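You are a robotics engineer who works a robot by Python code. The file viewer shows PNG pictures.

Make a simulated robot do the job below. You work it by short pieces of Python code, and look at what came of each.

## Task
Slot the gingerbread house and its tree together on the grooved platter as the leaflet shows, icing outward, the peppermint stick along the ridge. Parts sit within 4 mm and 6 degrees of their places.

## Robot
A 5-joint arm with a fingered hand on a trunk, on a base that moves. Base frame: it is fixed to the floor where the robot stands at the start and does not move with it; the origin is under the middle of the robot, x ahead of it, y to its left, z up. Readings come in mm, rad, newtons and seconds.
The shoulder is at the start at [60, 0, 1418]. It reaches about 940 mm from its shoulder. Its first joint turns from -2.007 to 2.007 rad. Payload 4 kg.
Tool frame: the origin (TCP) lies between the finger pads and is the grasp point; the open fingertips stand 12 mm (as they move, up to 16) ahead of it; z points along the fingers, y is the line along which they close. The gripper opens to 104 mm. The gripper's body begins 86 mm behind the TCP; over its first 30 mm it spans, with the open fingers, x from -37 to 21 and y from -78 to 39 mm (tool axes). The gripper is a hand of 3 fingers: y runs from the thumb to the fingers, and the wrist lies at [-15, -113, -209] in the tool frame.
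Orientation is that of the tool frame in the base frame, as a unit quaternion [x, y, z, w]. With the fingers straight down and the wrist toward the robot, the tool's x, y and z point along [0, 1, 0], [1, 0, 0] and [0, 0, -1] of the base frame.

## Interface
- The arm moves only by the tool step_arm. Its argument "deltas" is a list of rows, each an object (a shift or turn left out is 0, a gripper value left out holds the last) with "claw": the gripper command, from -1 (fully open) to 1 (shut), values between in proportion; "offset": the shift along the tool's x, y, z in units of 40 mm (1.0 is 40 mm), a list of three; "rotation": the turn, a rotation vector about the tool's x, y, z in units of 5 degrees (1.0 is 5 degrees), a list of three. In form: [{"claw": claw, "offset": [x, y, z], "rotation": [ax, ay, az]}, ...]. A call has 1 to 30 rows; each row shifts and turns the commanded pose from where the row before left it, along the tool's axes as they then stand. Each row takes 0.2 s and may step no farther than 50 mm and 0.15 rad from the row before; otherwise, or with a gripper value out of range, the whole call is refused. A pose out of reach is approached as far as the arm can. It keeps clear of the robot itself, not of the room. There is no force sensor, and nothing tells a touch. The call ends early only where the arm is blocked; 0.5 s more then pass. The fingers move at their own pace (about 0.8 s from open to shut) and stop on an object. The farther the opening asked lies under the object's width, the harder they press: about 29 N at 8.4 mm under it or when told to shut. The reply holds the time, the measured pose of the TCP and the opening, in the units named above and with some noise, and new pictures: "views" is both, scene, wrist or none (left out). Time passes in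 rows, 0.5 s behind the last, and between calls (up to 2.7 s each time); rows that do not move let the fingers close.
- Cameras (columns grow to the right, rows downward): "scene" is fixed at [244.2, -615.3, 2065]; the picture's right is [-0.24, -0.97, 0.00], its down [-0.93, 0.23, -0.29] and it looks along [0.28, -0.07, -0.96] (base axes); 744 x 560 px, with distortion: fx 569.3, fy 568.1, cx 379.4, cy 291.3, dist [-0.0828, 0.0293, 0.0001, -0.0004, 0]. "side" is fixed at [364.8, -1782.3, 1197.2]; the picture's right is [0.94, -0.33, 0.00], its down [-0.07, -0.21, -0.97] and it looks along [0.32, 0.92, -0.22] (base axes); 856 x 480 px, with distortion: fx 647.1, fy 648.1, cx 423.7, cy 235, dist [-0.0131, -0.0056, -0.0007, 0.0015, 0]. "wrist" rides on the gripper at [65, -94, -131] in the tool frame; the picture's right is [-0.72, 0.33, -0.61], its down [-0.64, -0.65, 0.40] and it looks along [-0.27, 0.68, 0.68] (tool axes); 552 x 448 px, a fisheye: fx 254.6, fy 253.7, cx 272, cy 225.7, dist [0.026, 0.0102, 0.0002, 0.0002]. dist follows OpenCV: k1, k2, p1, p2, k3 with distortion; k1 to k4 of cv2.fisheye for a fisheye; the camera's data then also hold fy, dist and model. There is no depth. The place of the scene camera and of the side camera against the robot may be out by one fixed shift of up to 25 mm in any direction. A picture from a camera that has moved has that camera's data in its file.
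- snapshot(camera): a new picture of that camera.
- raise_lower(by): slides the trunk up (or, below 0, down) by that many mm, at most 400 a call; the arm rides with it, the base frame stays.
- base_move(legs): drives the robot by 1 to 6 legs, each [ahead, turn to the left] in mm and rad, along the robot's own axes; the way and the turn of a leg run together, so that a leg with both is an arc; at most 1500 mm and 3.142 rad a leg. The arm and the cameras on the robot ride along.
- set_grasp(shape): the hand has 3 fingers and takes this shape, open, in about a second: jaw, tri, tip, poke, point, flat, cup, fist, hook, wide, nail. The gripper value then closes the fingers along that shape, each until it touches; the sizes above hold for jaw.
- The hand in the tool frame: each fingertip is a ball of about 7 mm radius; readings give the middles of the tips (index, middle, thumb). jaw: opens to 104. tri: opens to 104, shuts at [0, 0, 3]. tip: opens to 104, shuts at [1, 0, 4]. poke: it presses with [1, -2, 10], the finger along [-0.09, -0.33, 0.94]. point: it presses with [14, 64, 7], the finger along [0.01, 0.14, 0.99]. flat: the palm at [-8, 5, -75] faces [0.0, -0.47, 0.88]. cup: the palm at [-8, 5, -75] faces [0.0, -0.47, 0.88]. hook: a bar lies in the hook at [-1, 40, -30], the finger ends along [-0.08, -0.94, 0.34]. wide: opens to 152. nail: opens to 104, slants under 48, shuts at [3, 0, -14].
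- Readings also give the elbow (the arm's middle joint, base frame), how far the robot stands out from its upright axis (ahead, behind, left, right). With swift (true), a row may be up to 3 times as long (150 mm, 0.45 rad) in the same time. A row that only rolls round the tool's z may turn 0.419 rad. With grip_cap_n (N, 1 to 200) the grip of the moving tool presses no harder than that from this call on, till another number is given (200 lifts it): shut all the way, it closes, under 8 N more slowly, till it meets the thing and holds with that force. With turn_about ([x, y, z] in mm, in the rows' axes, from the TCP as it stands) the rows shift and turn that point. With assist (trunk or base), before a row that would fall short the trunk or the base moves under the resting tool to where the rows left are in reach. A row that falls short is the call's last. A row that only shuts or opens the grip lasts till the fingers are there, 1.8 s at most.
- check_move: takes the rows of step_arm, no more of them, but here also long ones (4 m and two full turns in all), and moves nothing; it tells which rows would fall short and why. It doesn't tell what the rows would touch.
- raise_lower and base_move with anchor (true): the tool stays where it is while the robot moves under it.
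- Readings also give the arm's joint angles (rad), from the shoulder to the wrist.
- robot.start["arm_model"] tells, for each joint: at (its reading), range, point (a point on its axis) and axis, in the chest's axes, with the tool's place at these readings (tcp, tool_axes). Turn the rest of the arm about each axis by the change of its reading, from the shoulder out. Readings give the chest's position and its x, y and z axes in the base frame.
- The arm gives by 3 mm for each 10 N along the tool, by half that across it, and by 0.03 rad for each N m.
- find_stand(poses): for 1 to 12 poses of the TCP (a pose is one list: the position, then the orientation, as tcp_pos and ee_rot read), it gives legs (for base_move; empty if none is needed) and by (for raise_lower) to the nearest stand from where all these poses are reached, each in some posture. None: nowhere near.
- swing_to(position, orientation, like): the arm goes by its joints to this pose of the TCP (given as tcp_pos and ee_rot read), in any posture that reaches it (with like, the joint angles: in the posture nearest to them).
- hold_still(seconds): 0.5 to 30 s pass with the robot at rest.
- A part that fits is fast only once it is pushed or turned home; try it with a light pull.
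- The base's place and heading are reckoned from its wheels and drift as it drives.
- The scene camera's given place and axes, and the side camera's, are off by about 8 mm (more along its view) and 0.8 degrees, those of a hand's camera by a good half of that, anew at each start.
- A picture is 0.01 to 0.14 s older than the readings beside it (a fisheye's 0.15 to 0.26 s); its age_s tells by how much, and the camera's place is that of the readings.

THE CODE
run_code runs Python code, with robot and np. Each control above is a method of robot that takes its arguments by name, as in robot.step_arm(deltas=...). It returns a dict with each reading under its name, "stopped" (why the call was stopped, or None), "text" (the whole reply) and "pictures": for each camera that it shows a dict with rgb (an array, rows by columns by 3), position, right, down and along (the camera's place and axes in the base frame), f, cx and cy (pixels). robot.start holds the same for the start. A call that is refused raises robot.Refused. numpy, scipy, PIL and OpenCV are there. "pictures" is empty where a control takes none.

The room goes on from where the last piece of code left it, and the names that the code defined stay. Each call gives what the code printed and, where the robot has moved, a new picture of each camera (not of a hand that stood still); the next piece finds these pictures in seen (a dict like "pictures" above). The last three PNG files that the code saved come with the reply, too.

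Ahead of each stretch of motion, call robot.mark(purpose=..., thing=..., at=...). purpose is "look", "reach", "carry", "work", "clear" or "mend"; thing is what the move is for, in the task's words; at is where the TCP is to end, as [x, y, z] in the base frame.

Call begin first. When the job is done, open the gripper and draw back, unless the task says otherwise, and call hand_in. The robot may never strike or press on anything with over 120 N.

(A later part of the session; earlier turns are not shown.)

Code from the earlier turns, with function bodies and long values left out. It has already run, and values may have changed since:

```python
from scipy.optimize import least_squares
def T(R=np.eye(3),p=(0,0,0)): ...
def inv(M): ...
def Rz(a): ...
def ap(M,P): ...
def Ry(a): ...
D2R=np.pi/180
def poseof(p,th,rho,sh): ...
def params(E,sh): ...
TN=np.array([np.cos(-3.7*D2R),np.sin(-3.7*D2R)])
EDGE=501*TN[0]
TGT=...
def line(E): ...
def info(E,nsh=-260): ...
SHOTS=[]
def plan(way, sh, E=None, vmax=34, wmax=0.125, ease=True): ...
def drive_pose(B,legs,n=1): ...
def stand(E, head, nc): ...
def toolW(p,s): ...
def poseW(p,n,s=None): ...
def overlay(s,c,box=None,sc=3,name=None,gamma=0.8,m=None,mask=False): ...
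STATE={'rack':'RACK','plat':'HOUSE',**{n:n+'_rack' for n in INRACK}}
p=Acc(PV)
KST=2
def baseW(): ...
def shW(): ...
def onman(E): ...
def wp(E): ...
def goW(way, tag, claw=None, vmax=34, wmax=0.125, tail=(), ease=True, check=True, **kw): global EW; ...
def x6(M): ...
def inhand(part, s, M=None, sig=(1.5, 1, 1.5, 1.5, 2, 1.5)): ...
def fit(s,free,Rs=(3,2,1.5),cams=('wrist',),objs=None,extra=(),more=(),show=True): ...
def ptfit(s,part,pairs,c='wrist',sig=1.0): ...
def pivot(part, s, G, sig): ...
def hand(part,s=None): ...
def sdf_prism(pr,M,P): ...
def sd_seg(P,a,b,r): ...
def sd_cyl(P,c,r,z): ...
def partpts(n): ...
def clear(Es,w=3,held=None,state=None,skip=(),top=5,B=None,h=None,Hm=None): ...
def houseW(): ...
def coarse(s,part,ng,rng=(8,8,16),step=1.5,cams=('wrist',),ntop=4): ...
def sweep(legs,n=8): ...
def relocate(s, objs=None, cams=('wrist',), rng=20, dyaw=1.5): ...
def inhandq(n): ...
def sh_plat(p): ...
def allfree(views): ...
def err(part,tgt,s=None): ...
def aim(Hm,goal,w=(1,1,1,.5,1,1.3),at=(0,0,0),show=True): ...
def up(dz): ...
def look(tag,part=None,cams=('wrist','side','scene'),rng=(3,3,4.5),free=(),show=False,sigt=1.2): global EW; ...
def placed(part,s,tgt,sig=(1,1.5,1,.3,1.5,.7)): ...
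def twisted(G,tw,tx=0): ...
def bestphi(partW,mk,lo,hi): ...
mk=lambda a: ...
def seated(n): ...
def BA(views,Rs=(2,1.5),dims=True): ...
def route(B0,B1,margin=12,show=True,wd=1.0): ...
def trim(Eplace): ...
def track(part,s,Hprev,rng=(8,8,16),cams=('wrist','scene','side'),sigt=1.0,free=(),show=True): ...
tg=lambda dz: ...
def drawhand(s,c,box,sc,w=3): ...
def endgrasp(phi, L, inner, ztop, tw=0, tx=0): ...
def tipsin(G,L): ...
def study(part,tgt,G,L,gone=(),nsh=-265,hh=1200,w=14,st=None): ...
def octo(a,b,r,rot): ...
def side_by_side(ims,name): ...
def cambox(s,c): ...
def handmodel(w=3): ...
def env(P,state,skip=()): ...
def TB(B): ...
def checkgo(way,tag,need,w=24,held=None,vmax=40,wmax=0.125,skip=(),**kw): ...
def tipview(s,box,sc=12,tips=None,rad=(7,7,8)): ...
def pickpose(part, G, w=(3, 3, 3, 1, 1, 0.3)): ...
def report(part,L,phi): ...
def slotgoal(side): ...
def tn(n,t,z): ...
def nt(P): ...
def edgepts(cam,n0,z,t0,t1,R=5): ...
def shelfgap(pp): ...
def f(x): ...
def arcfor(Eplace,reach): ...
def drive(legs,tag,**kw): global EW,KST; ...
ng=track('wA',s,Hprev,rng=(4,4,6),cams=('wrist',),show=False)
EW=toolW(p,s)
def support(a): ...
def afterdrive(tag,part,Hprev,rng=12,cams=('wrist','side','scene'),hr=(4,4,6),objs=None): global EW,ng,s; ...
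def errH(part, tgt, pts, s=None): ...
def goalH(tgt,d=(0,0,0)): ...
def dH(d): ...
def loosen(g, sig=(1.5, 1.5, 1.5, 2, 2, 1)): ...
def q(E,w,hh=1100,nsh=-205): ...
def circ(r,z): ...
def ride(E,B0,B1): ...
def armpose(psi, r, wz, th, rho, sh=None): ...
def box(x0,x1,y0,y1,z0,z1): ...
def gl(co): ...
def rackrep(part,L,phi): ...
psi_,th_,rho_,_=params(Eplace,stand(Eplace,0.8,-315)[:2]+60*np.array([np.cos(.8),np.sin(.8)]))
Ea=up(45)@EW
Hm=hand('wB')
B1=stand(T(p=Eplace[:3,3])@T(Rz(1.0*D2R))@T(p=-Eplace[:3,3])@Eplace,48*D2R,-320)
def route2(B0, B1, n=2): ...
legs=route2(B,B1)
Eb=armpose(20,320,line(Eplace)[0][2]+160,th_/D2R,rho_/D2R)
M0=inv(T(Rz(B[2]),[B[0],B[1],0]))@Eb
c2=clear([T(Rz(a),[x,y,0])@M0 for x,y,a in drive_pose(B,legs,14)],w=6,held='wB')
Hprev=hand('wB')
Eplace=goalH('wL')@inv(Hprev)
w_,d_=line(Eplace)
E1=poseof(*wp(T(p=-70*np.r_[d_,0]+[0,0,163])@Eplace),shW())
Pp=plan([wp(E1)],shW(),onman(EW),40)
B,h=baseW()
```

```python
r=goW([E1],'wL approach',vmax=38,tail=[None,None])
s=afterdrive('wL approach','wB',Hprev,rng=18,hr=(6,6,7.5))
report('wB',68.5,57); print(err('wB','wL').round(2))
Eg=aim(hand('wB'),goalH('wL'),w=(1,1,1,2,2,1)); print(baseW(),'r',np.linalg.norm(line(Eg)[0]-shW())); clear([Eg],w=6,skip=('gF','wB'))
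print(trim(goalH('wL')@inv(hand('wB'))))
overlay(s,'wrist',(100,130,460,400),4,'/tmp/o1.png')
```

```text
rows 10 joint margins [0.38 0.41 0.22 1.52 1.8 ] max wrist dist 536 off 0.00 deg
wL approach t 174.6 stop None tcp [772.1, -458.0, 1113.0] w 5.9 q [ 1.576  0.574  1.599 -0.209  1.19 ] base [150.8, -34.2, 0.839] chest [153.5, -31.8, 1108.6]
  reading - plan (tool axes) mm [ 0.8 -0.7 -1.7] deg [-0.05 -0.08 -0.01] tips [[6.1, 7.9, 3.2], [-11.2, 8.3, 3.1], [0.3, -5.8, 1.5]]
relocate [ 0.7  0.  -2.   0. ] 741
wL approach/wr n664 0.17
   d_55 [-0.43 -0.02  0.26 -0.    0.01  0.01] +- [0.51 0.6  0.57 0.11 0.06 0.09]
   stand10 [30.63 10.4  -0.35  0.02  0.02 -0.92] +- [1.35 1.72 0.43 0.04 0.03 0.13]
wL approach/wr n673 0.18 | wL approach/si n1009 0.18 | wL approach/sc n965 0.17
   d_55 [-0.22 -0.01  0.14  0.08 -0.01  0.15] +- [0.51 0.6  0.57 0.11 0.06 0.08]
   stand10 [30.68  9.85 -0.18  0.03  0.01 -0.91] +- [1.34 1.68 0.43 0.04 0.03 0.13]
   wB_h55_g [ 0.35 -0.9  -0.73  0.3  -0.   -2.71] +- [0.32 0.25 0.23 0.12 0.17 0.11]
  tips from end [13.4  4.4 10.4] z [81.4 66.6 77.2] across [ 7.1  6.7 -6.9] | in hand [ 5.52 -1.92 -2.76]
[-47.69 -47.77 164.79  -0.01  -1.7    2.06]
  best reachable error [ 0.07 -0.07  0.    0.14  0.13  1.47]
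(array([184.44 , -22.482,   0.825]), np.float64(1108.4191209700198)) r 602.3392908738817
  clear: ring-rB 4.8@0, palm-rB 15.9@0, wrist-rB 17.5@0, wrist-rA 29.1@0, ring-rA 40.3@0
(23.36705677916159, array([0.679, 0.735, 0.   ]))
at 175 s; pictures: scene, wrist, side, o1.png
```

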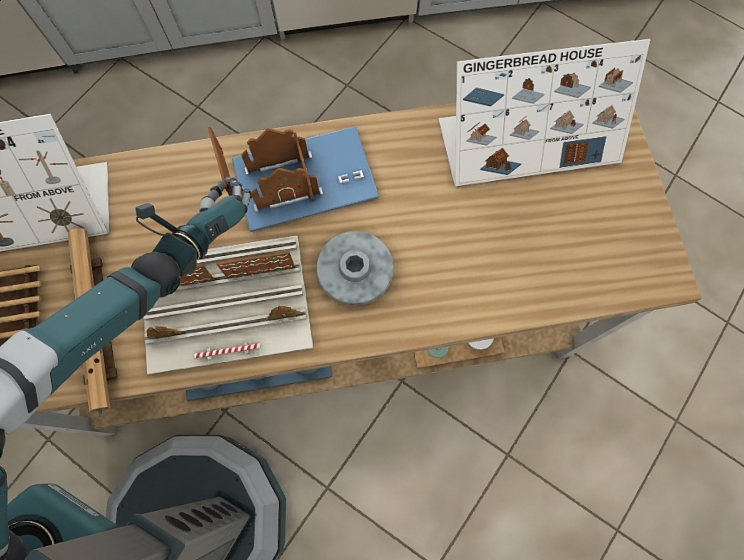

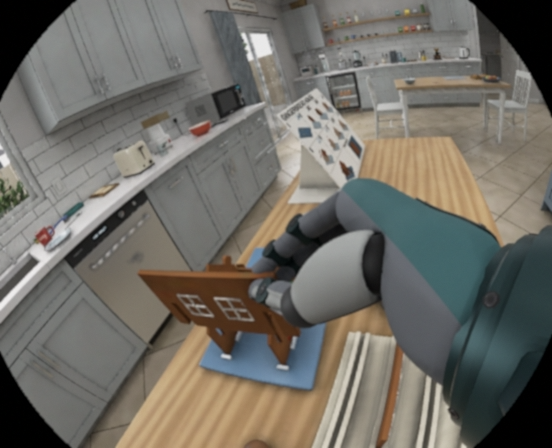

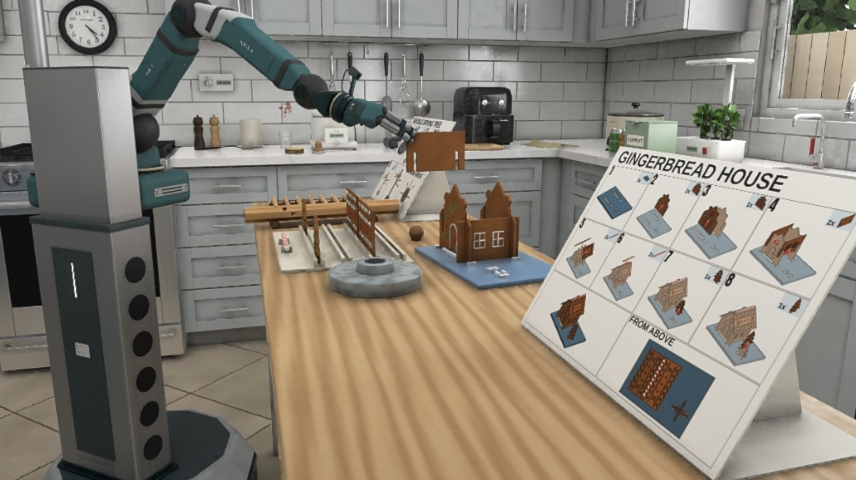

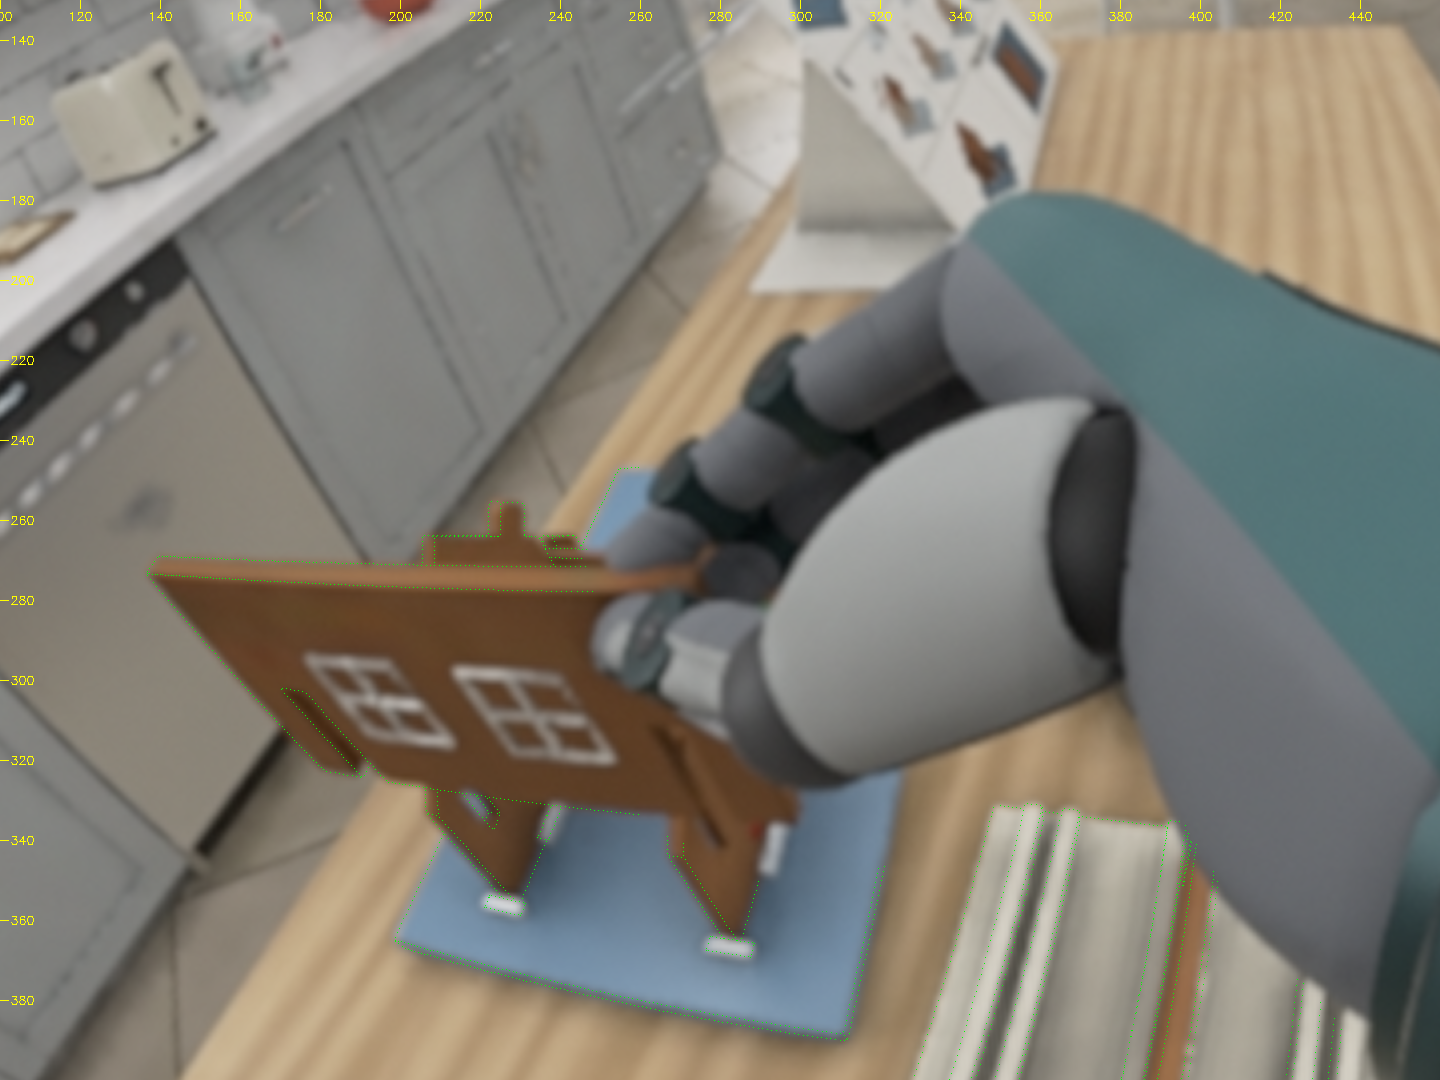

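```python
Hprev=hand('wB')
r=drive([[29,0]],'trim wL')
def pitched(beta,d=(0,0,0),tgt='wL'):
    # wall goal, far end raised by beta about the mouth of the near slot
    c_=ap(TGT[tgt],[0,-50,0]); return houseW()@T(p=c_+np.array(d,float))@T(Ry(-beta*D2R))@T(p=-c_)@TGT[tgt]
WPL=np.array([[0,-50,42.3],[0,50,42.3],[0,-50,0],[0,50,0]]); print(ap(inv(houseW())@pitched(2.5),WPL).round(1))
E1=aim(Hprev,pitched(2.5,(0,3,128)),w=(3,3,3,2,2,1),at=(0,0,20))
Em=aim(Hprev,pitched(2.0,(-6,16,150)),w=(3,3,3,2,2,1),at=(0,0,20),show=False)
Pp=plan([wp(Em),wp(E1)],shW(),onman(EW),26); B,h=baseW(); assert clear(Pp,w=6,held='wB',B=B,h=h,Hm=Hprev)>7
r=goW([Em,E1],'over wL',vmax=26,tail=[None,None],check=False)
s=afterdrive('over wL','wB',Hprev,rng=4,hr=(4,4,6))
nB2=loosen('gB'); nF2=loosen('gF'); STATE['gB']=s['state']['gB']=nB2; STATE['gF']=s['state']['gF']=nF2
fit(s,['stand%d'%KST,ng,nB2,nF2],Rs=(2,1.5),cams=('wrist','side','scene'),more=[]); EW=toolW(p,s)
def gab(side,zs=(40,116)):
    for g,sg in (('gF',side),('gB',-side)): print(' ',g,ap(inv(houseW())@poseW(p,STATE[g]),[[0,sg*55,z] for z in zs]).round(2).tolist())
def wallrep(part,pts): print(' ',part,ap(inv(houseW())@poseW(p,STATE[part],SHOTS[-1]),pts).round(2).tolist())
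report('wB',68.5,57); gab(1); wallrep('wB',WPL)
overlay(s,'wrist',(120,220,340,400),6,'/tmp/o1.png')
```

```text
trim wL t 175.7 stop None tcp [792.7, -437.0, 1113.1] w 6.0 q [ 1.576  0.576  1.599 -0.211  1.19 ] base [172.5, -11.0, 0.848] chest [172.0, -9.6, 1107.9]
[[-51.5  56.   42.3]
 [ 48.4  55.6  46.6]
 [-49.7  56.   -0. ]
 [ 50.2  55.6   4.4]]
  best reachable error [-0.01  0.01 -0.   -0.09 -0.1  -1.1 ]
  clear: wB-gF 10.4@4, wB-gB 12.0@4, middle-gF 60.7@4, index-gF 70.9@4, thumb-gF 73.5@4
rows 5 joint margins [0.34 0.91 1.01 1.81 1.75] max wrist dist 593 off 0.00 deg
over wL t 177.1 stop None tcp [817.0, -501.1, 1073.1] w 6.1 q [ 1.613  0.799  1.33  -0.168  1.25 ] base [172.5, -11.1, 0.848] chest [172.7, -10.5, 1108.2]
  reading - plan (tool axes) mm [-3.5  1.6 -1.7] deg [ 0.04 -0.11  0.16] tips [[5.5, 7.9, 2.8], [-11.2, 8.3, 3.1], [0.3, -5.8, 1.5]]
relocate [0.72 0.   0.   0.  ] 531
over wL/wr n674 0.18
   d_56 [ 0.13 -0.   -0.07  0.07 -0.09  0.13] +- [0.5  0.59 0.57 0.1  0.07 0.09]
   stand11 [31.08  9.57  0.11  0.01  0.   -0.96] +- [1.26 1.48 0.43 0.04 0.03 0.11]
over wL/wr n676 0.19 | over wL/si n1002 0.18 | over wL/sc n873 0.19
   d_56 [ 0.27  0.   -0.14  0.11 -0.12  0.2 ] +- [0.5  0.59 0.57 0.1  0.07 0.07]
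   stand11 [31.25  9.43  0.21  0.01 -0.   -0.96] +- [1.26 1.47 0.43 0.04 0.03 0.11]
   wB_h56_g [ 0.19 -0.15  1.13 -1.08 -0.98  1.41] +- [0.35 0.26 0.27 0.13 0.19 0.14]
over wL/wr n674 0.18 | over wL/si n1002 0.18 | over wL/sc n874 0.19
   d_56 [ 0.34  0.01 -0.18  0.1  -0.14  0.18] +- [0.5  0.59 0.57 0.1  0.08 0.08]
   stand11 [31.09  9.23  0.27  0.01 -0.01 -0.93] +- [1.27 1.49 0.43 0.04 0.03 0.11]
   wB_h56_g [ 0.06  0.04  1.28 -1.01 -0.96  1.45] +- [0.36 0.27 0.27 0.14 0.19 0.14]
   gB_q57 [-0.54 -0.4   0.32  0.1   0.21 -0.21] +- [0.38 0.42 0.28 0.25 0.22 0.18]
   gF_q57 [-0.15  0.12 -0.18 -0.28  0.13  0.03] +- [0.27 0.39 0.34 0.29 0.17 0.15]
  tips from end [11.8  3.6  9.1] z [81.9 67.3 77.7] across [ 6.7  6.8 -7.1] | in hand [ 4.56 -2.83 -1.24]
  gF [[-49.0, 56.27, 39.92], [-48.85, 56.74, 115.92]]
  gB [[50.07, 56.17, 40.66], [50.0, 56.09, 116.66]]
  wB [[-53.54, 58.1, 168.45], [46.29, 52.78, 170.86], [-52.47, 58.98, 126.17], [47.36, 53.67, 128.58]]
at 177 s; pictures: scene, wrist, side, o1.png
```

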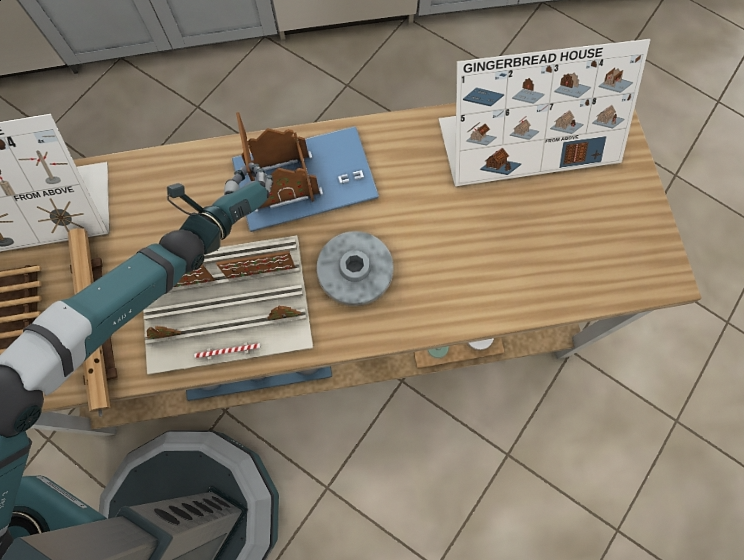

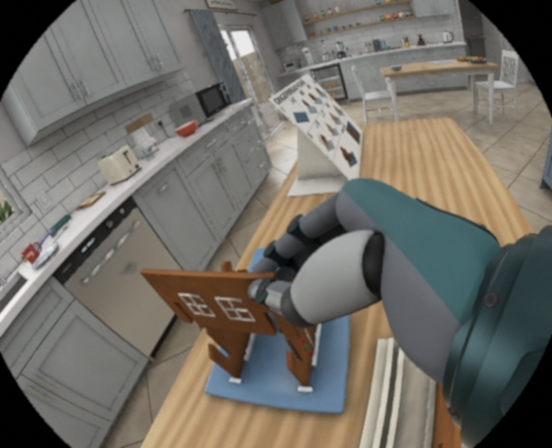

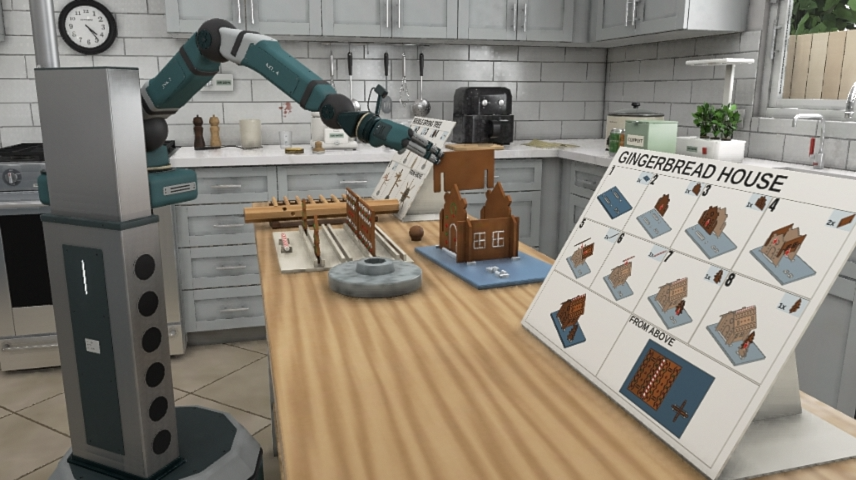

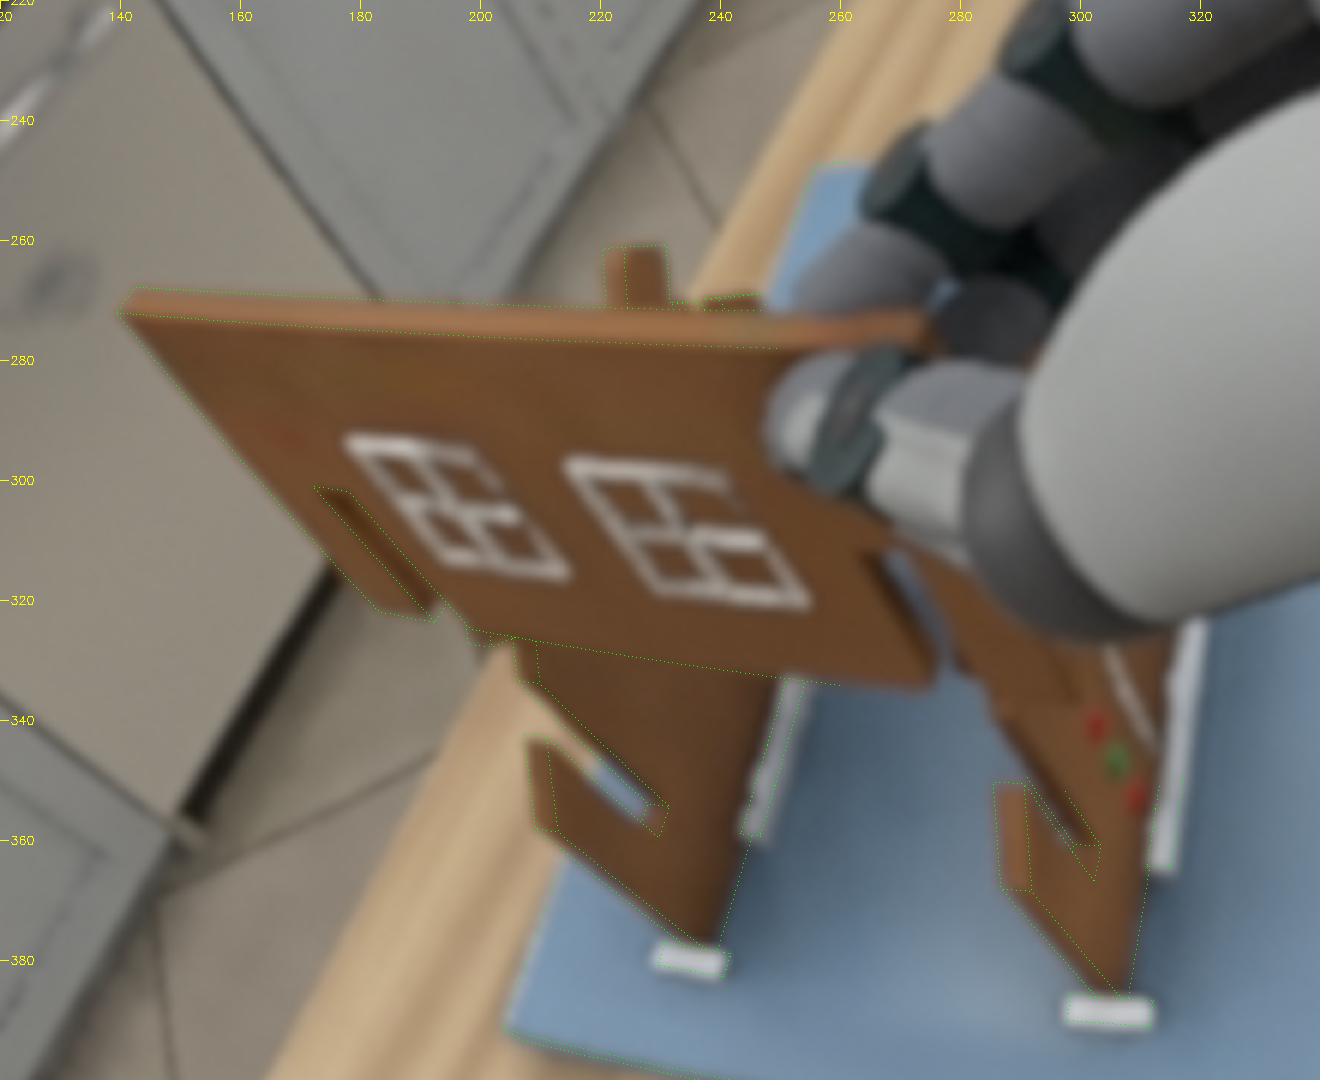

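```python
TGT['wL']=slotgoal(1)
def aimwall(near,far_y,beta):
    # near: wanted house position of the near slot's mouth (y is free), far_y: wanted y of the far slot
    Hm=hand('wB'); c_=ap(TGT['wL'],[0,-50,0]); E=aim(Hm,pitched(beta,(near[0]-c_[0],far_y-c_[1],near[2])),w=(3,3,3,2,2,1),at=(0,0,20),show=False)
    for i in range(2):
        P_=ap(inv(houseW())@E@Hm,WPL); d=[near[0]-P_[2,0],far_y-P_[[1,3],1].mean(),near[2]-P_[2,2]]; E=poseof(*wp(dH(d)@E),shW())
    print('  aim',ap(inv(houseW())@E@Hm,WPL).round(2).tolist()); return E
E1=aimwall((-49.3,0,98),58.5,2.0)
Em=dH([0,1.5,22])@E1
r=checkgo([Em,E1],'align wL',1.0,w=6,held='wB',vmax=10,tail=[None,None])
s=look('align wL',part='wB',free=['stand%d'%KST,nB2,nF2],show=True)
report('wB',68.5,57); gab(1); wallrep('wB',WPL)
side_by_side([overlay(s,'wrist',(130,230,340,400),5,None),overlay(s,'scene',(220,100,330,220),7,None)],'/tmp/o1.png')
```

```text
slots [-48.96  56.36  59.92] [50.06 56.12 60.66]
  aim [[-50.66, 62.91, 140.28], [49.19, 58.54, 143.49], [-49.31, 62.79, 98.0], [50.55, 58.41, 101.21]]
  clear: wB-gB 2.1@4, wB-gF 5.4@4, middle-gF 34.5@4, index-gF 46.2@4, thumb-gF 49.0@4
rows 5 joint margins [0.35 1.11 1.2  1.75 1.76] max wrist dist 589 off 0.00 deg
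align wL t 178.6 stop None tcp [819.9, -495.7, 1047.2] w 6.1 q [ 1.606  0.836  1.365 -0.26   1.239] base [172.5, -11.0, 0.848] chest [172.7, -10.4, 1108.2]
  reading - plan (tool axes) mm [ 1.1  0.4 -1.1] deg [-0.03  0.22 -0.13] tips [[5.5, 7.9, 2.8], [-11.2, 8.3, 3.1], [0.3, -5.8, 1.5]]
align wL/wr n670 0.19 | align wL/si n982 0.18 | align wL/sc n833 0.18
   d_57 [-0.29 -0.05  0.15  0.01 -0.07  0.07] +- [0.5  0.59 0.57 0.1  0.08 0.07]
   wB_h57_g [ 0.08 -0.23 -0.6  -0.06 -0.11 -0.17] +- [0.39 0.29 0.25 0.14 0.2  0.13]
   stand11 [30.93 10.79 -0.23  0.02  0.02 -0.99] +- [1.25 1.48 0.43 0.04 0.03 0.11]
   gB_q57 [-0.57 -0.58  0.24  0.21  0.12 -0.21] +- [0.34 0.35 0.24 0.2  0.2  0.17]
   gF_q57 [ 0.08  0.69  0.05  0.09 -0.05 -0.01] +- [0.26 0.38 0.38 0.29 0.17 0.16]
  tool against plan [ 0.98  0.44 -0.61 -0.02  0.16 -0.09] d [-0.29 -0.05  0.15  0.01 -0.07  0.07]
  tips from end [12.2  4.1  9.6] z [81.5 66.9 77.4] across [ 7.   7.1 -6.8] | in hand [ 4.49 -2.95 -1.41]
  gF [[-48.85, 56.58, 40.5], [-48.94, 56.57, 116.5]]
  gB [[50.15, 56.44, 40.47], [50.19, 56.51, 116.47]]
  wB [[-51.3, 63.48, 140.92], [48.55, 59.12, 144.13], [-49.96, 63.17, 98.64], [49.9, 58.8, 101.85]]
at 179 s; pictures: scene, wrist, side, o1.png
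```

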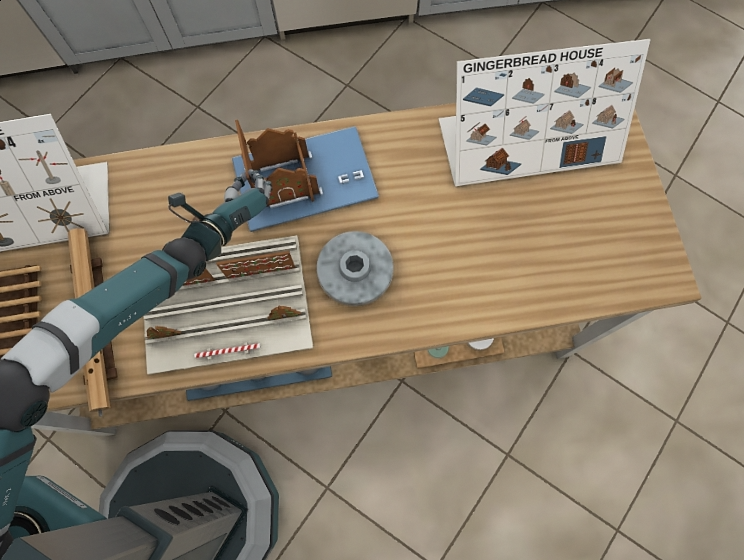

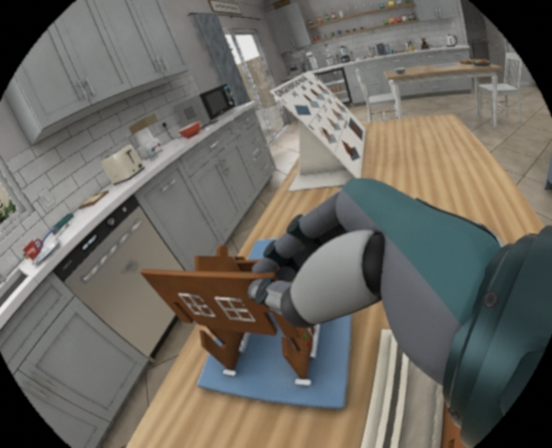

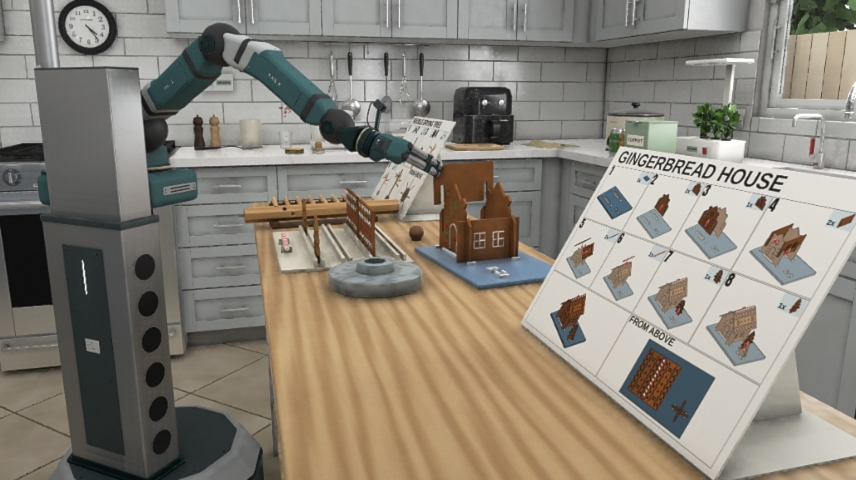

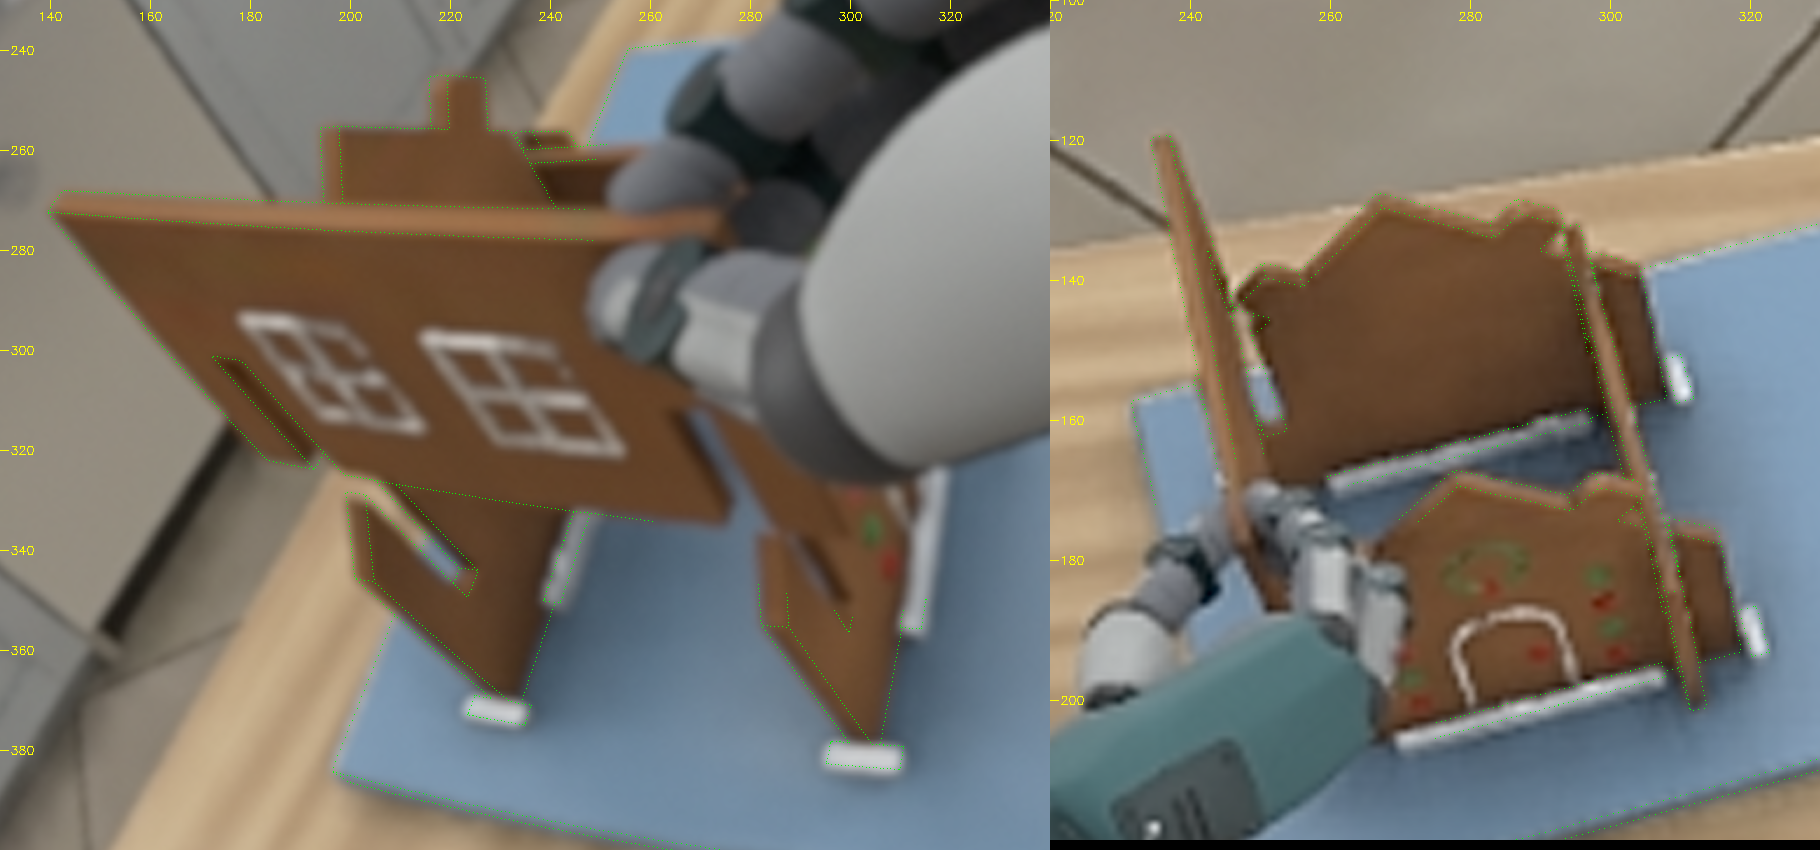

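```python
E1=dH([0.8,-1.6,-2.5])@EW; E2=dH([1.1,-1.6,-42.5])@EW
r=goW([E1,E2],'lower wL',vmax=6,tail=[None,None],check=False)
s=look('lower wL',part='wB',free=['stand%d'%KST,nB2,nF2],show=True)
report('wB',68.5,57); gab(1); wallrep('wB',WPL)
side_by_side([overlay(s,'wrist',(130,230,340,400),5,None),overlay(s,'scene',(220,100,330,220),7,None)],'/tmp/o1.png')
```

```text
rows 9 joint margins [0.35 1.16 1.21 1.68 1.76] max wrist dist 587 off 0.00 deg
lower wL t 180.9 stop None tcp [822.8, -497.0, 1004.1] w 6.1 q [ 1.604  0.916  1.351 -0.326  1.241] base [172.5, -11.0, 0.848] chest [172.8, -10.5, 1108.2]
  reading - plan (tool axes) mm [ 0.3 -0.4  1.3] deg [ 0.06  0.09 -0.05] tips [[5.5, 7.9, 2.8], [-11.2, 8.3, 3.1], [0.3, -5.8, 1.5]]
lower wL/wr n683 0.17 | lower wL/si n952 0.19 | lower wL/sc n771 0.18
   d_58 [ 0.   -0.03 -0.02 -0.03 -0.01 -0.02] +- [0.5  0.59 0.57 0.1  0.07 0.08]
   wB_h58_g [-0.07  0.35  1.03 -0.26 -0.02  0.27] +- [0.45 0.3  0.35 0.17 0.23 0.12]
   stand11 [30.41 10.5   0.01 -0.01 -0.   -1.  ] +- [1.23 1.47 0.43 0.04 0.03 0.11]
   gB_q57 [-1.   -0.61 -0.15  0.19  0.2  -0.28] +- [0.35 0.39 0.23 0.2  0.19 0.2 ]
   gF_q57 [ 0.17  0.79 -0.33  0.09  0.07  0.02] +- [0.23 0.33 0.26 0.21 0.14 0.16]
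  tool against plan [ 0.3  -0.56  1.42  0.03  0.03 -0.08] d [ 0.   -0.03 -0.02 -0.03 -0.01 -0.02]
  tips from end [11.5  3.3  8.7] z [82.1 67.5 77.9] across [ 6.6  6.7 -7.3] | in hand [ 4.24 -2.96 -1.13]
  gF [[-48.71, 56.67, 40.12], [-48.63, 56.66, 116.12]]
  gB [[50.61, 56.45, 40.1], [50.56, 56.5, 116.1]]
  wB [[-49.02, 61.68, 98.18], [50.8, 56.66, 101.43], [-47.66, 61.36, 55.9], [52.16, 56.34, 59.15]]
at 181 s; pictures: scene, wrist, side, o1.png
```

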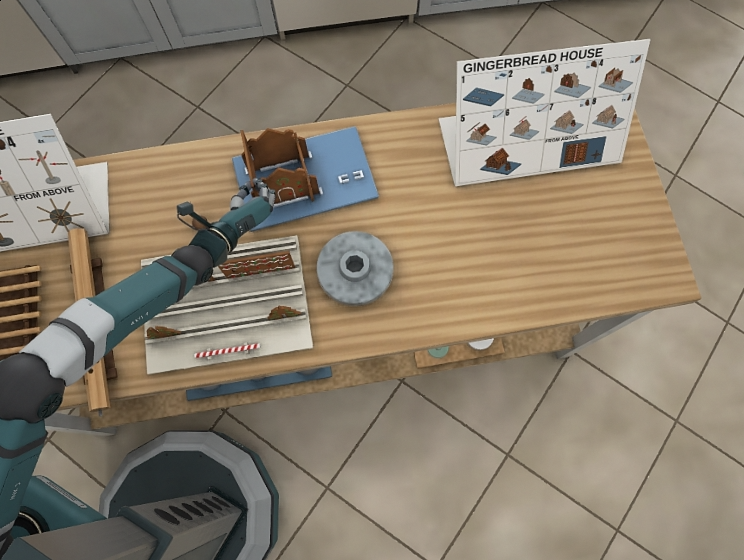

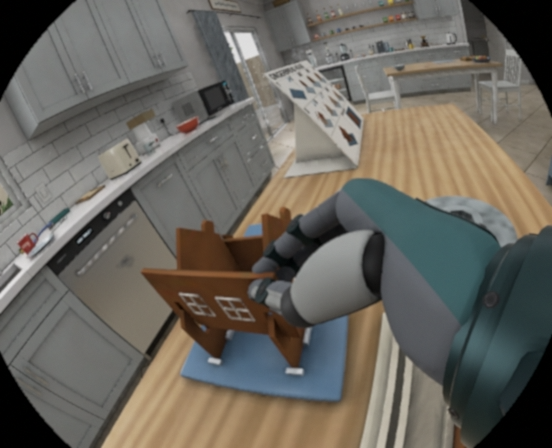

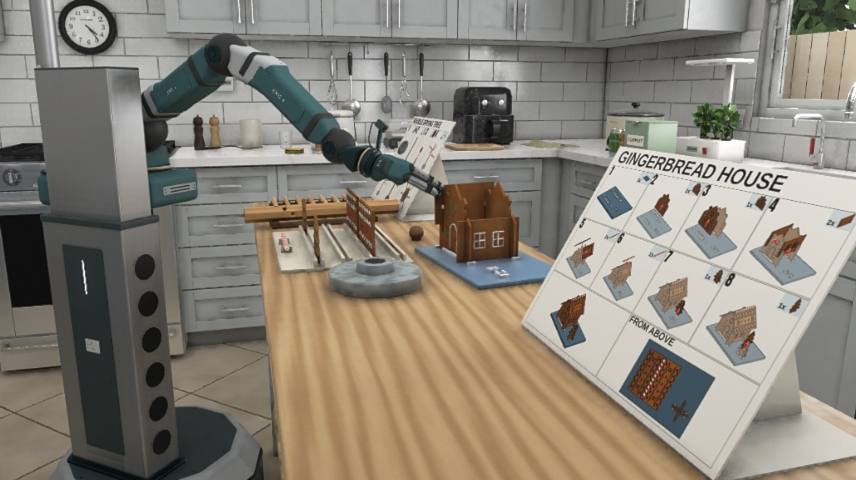

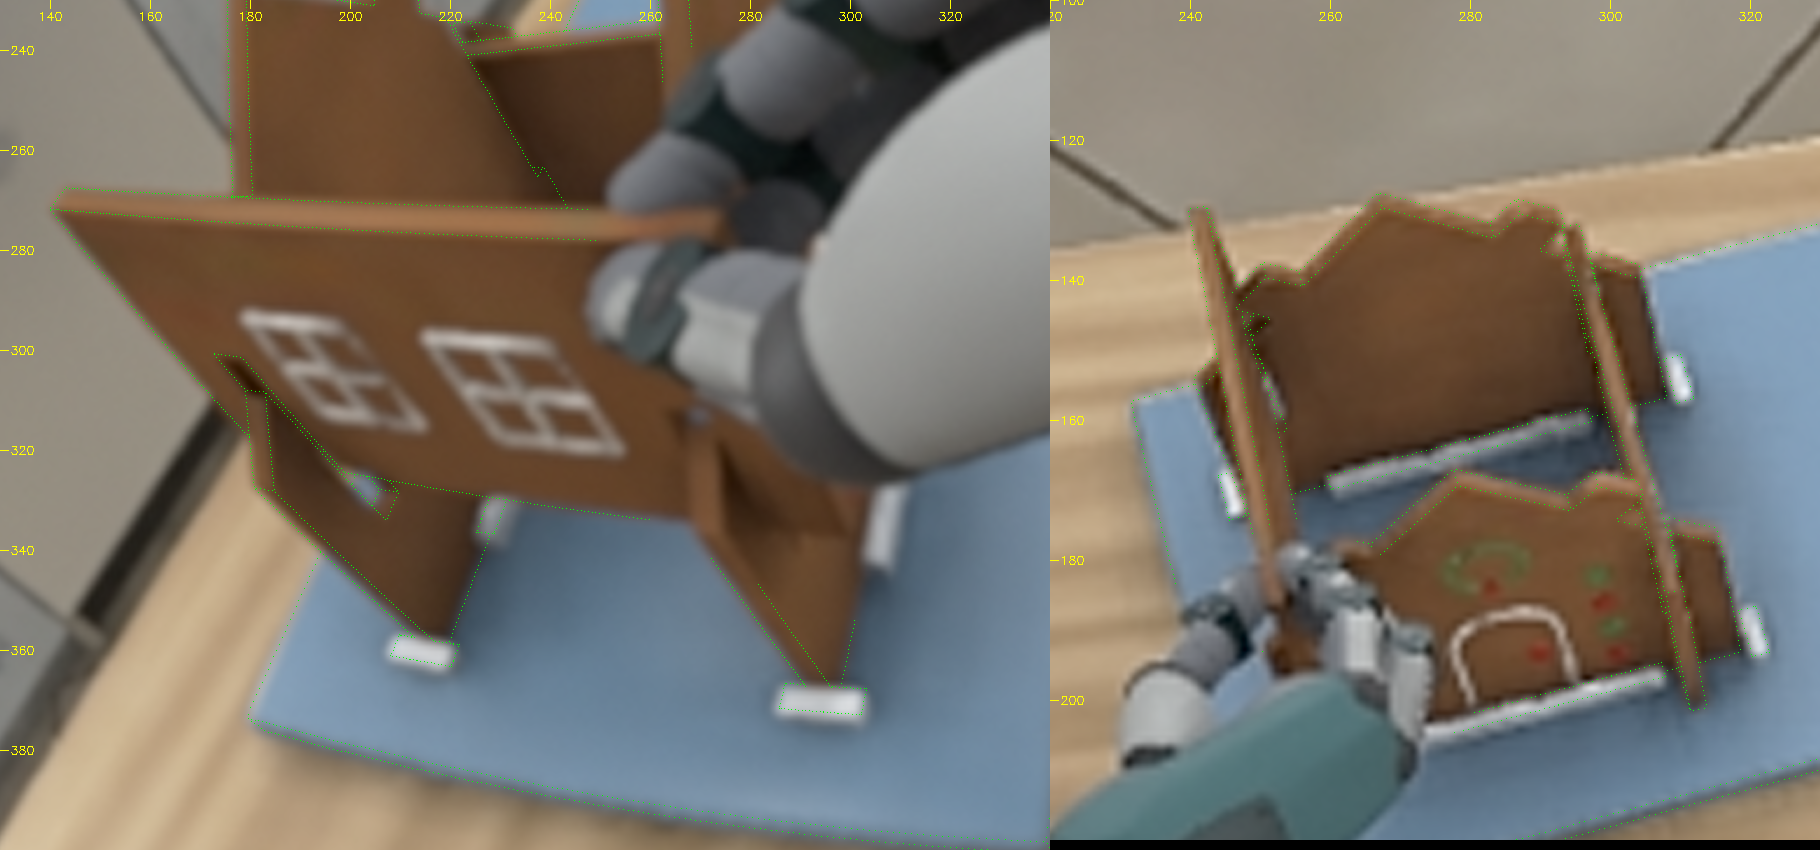

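```python
E1=dH([-1.0,-5.1,-1.5])@EW
r=goW([E1],'square wL',vmax=2.0,tail=[None,None],check=False)
nB2=loosen('gB'); nF2=loosen('gF'); STATE['gB']=nB2; STATE['gF']=nF2
s=look('square wL',part='wB',free=['stand%d'%KST,nB2,nF2],show=True,sigt=0.7)
report('wB',68.5,57); gab(1); wallrep('wB',WPL)
side_by_side([overlay(s,'wrist',(130,230,340,400),5,None),overlay(s,'scene',(220,100,330,220),7,None)],'/tmp/o1.png')
```

```text
rows 4 joint margins [0.34 1.23 1.21 1.68 1.76] max wrist dist 591 off 0.00 deg
square wL t 182.2 stop None tcp [822.9, -502.5, 1003.2] w 5.5 q [ 1.609  0.93   1.328 -0.319  1.23 ] base [172.5, -11.0, 0.848] chest [172.7, -10.5, 1108.2]
  reading - plan (tool axes) mm [0.9 0.5 0.2] deg [-0.08 -0.11 -0.33] tips [[6.2, 6.6, 2.8], [-11.2, 8.3, 3.1], [0.4, -6.4, 2.0]]
square wL/wr n684 0.18 | square wL/si n934 0.21 | square wL/sc n771 0.20
   d_59 [-0.23 -0.01  0.1   0.02  0.05  0.03] +- [0.5  0.59 0.57 0.1  0.07 0.08]
   wB_h59_g [-0.18 -0.15 -0.3   1.47  0.29 -1.8 ] +- [0.38 0.28 0.31 0.15 0.2  0.12]
   stand11 [30.41  9.65 -0.18  0.01  0.01 -0.88] +- [1.24 1.47 0.43 0.04 0.03 0.11]
   gB_q59 [-0.35  1.33  0.06 -0.13  0.15 -0.28] +- [0.4  0.36 0.23 0.19 0.21 0.19]
   gF_q59 [ 0.15 -0.37 -0.12  0.03 -0.09 -0.15] +- [0.23 0.35 0.25 0.21 0.15 0.16]
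  tool against plan [ 0.41  0.49  0.63 -0.04 -0.05 -0.3 ] d [-0.23 -0.01  0.1   0.02  0.05  0.03]
  tips from end [12.   3.3  9.8] z [82.5 67.4 77.8] across [ 5.7  6.6 -7.6] | in hand [ 5.66 -2.72 -2.98]
  gF [[-48.48, 56.28, 40.03], [-48.52, 56.23, 116.03]]
  gB [[51.12, 55.02, 40.28], [50.87, 54.89, 116.28]]
  wB [[-48.39, 56.05, 96.35], [51.55, 54.91, 99.55], [-47.05, 54.87, 54.09], [52.89, 53.72, 57.29]]
at 182 s; pictures: scene, wrist, side, o1.png
```

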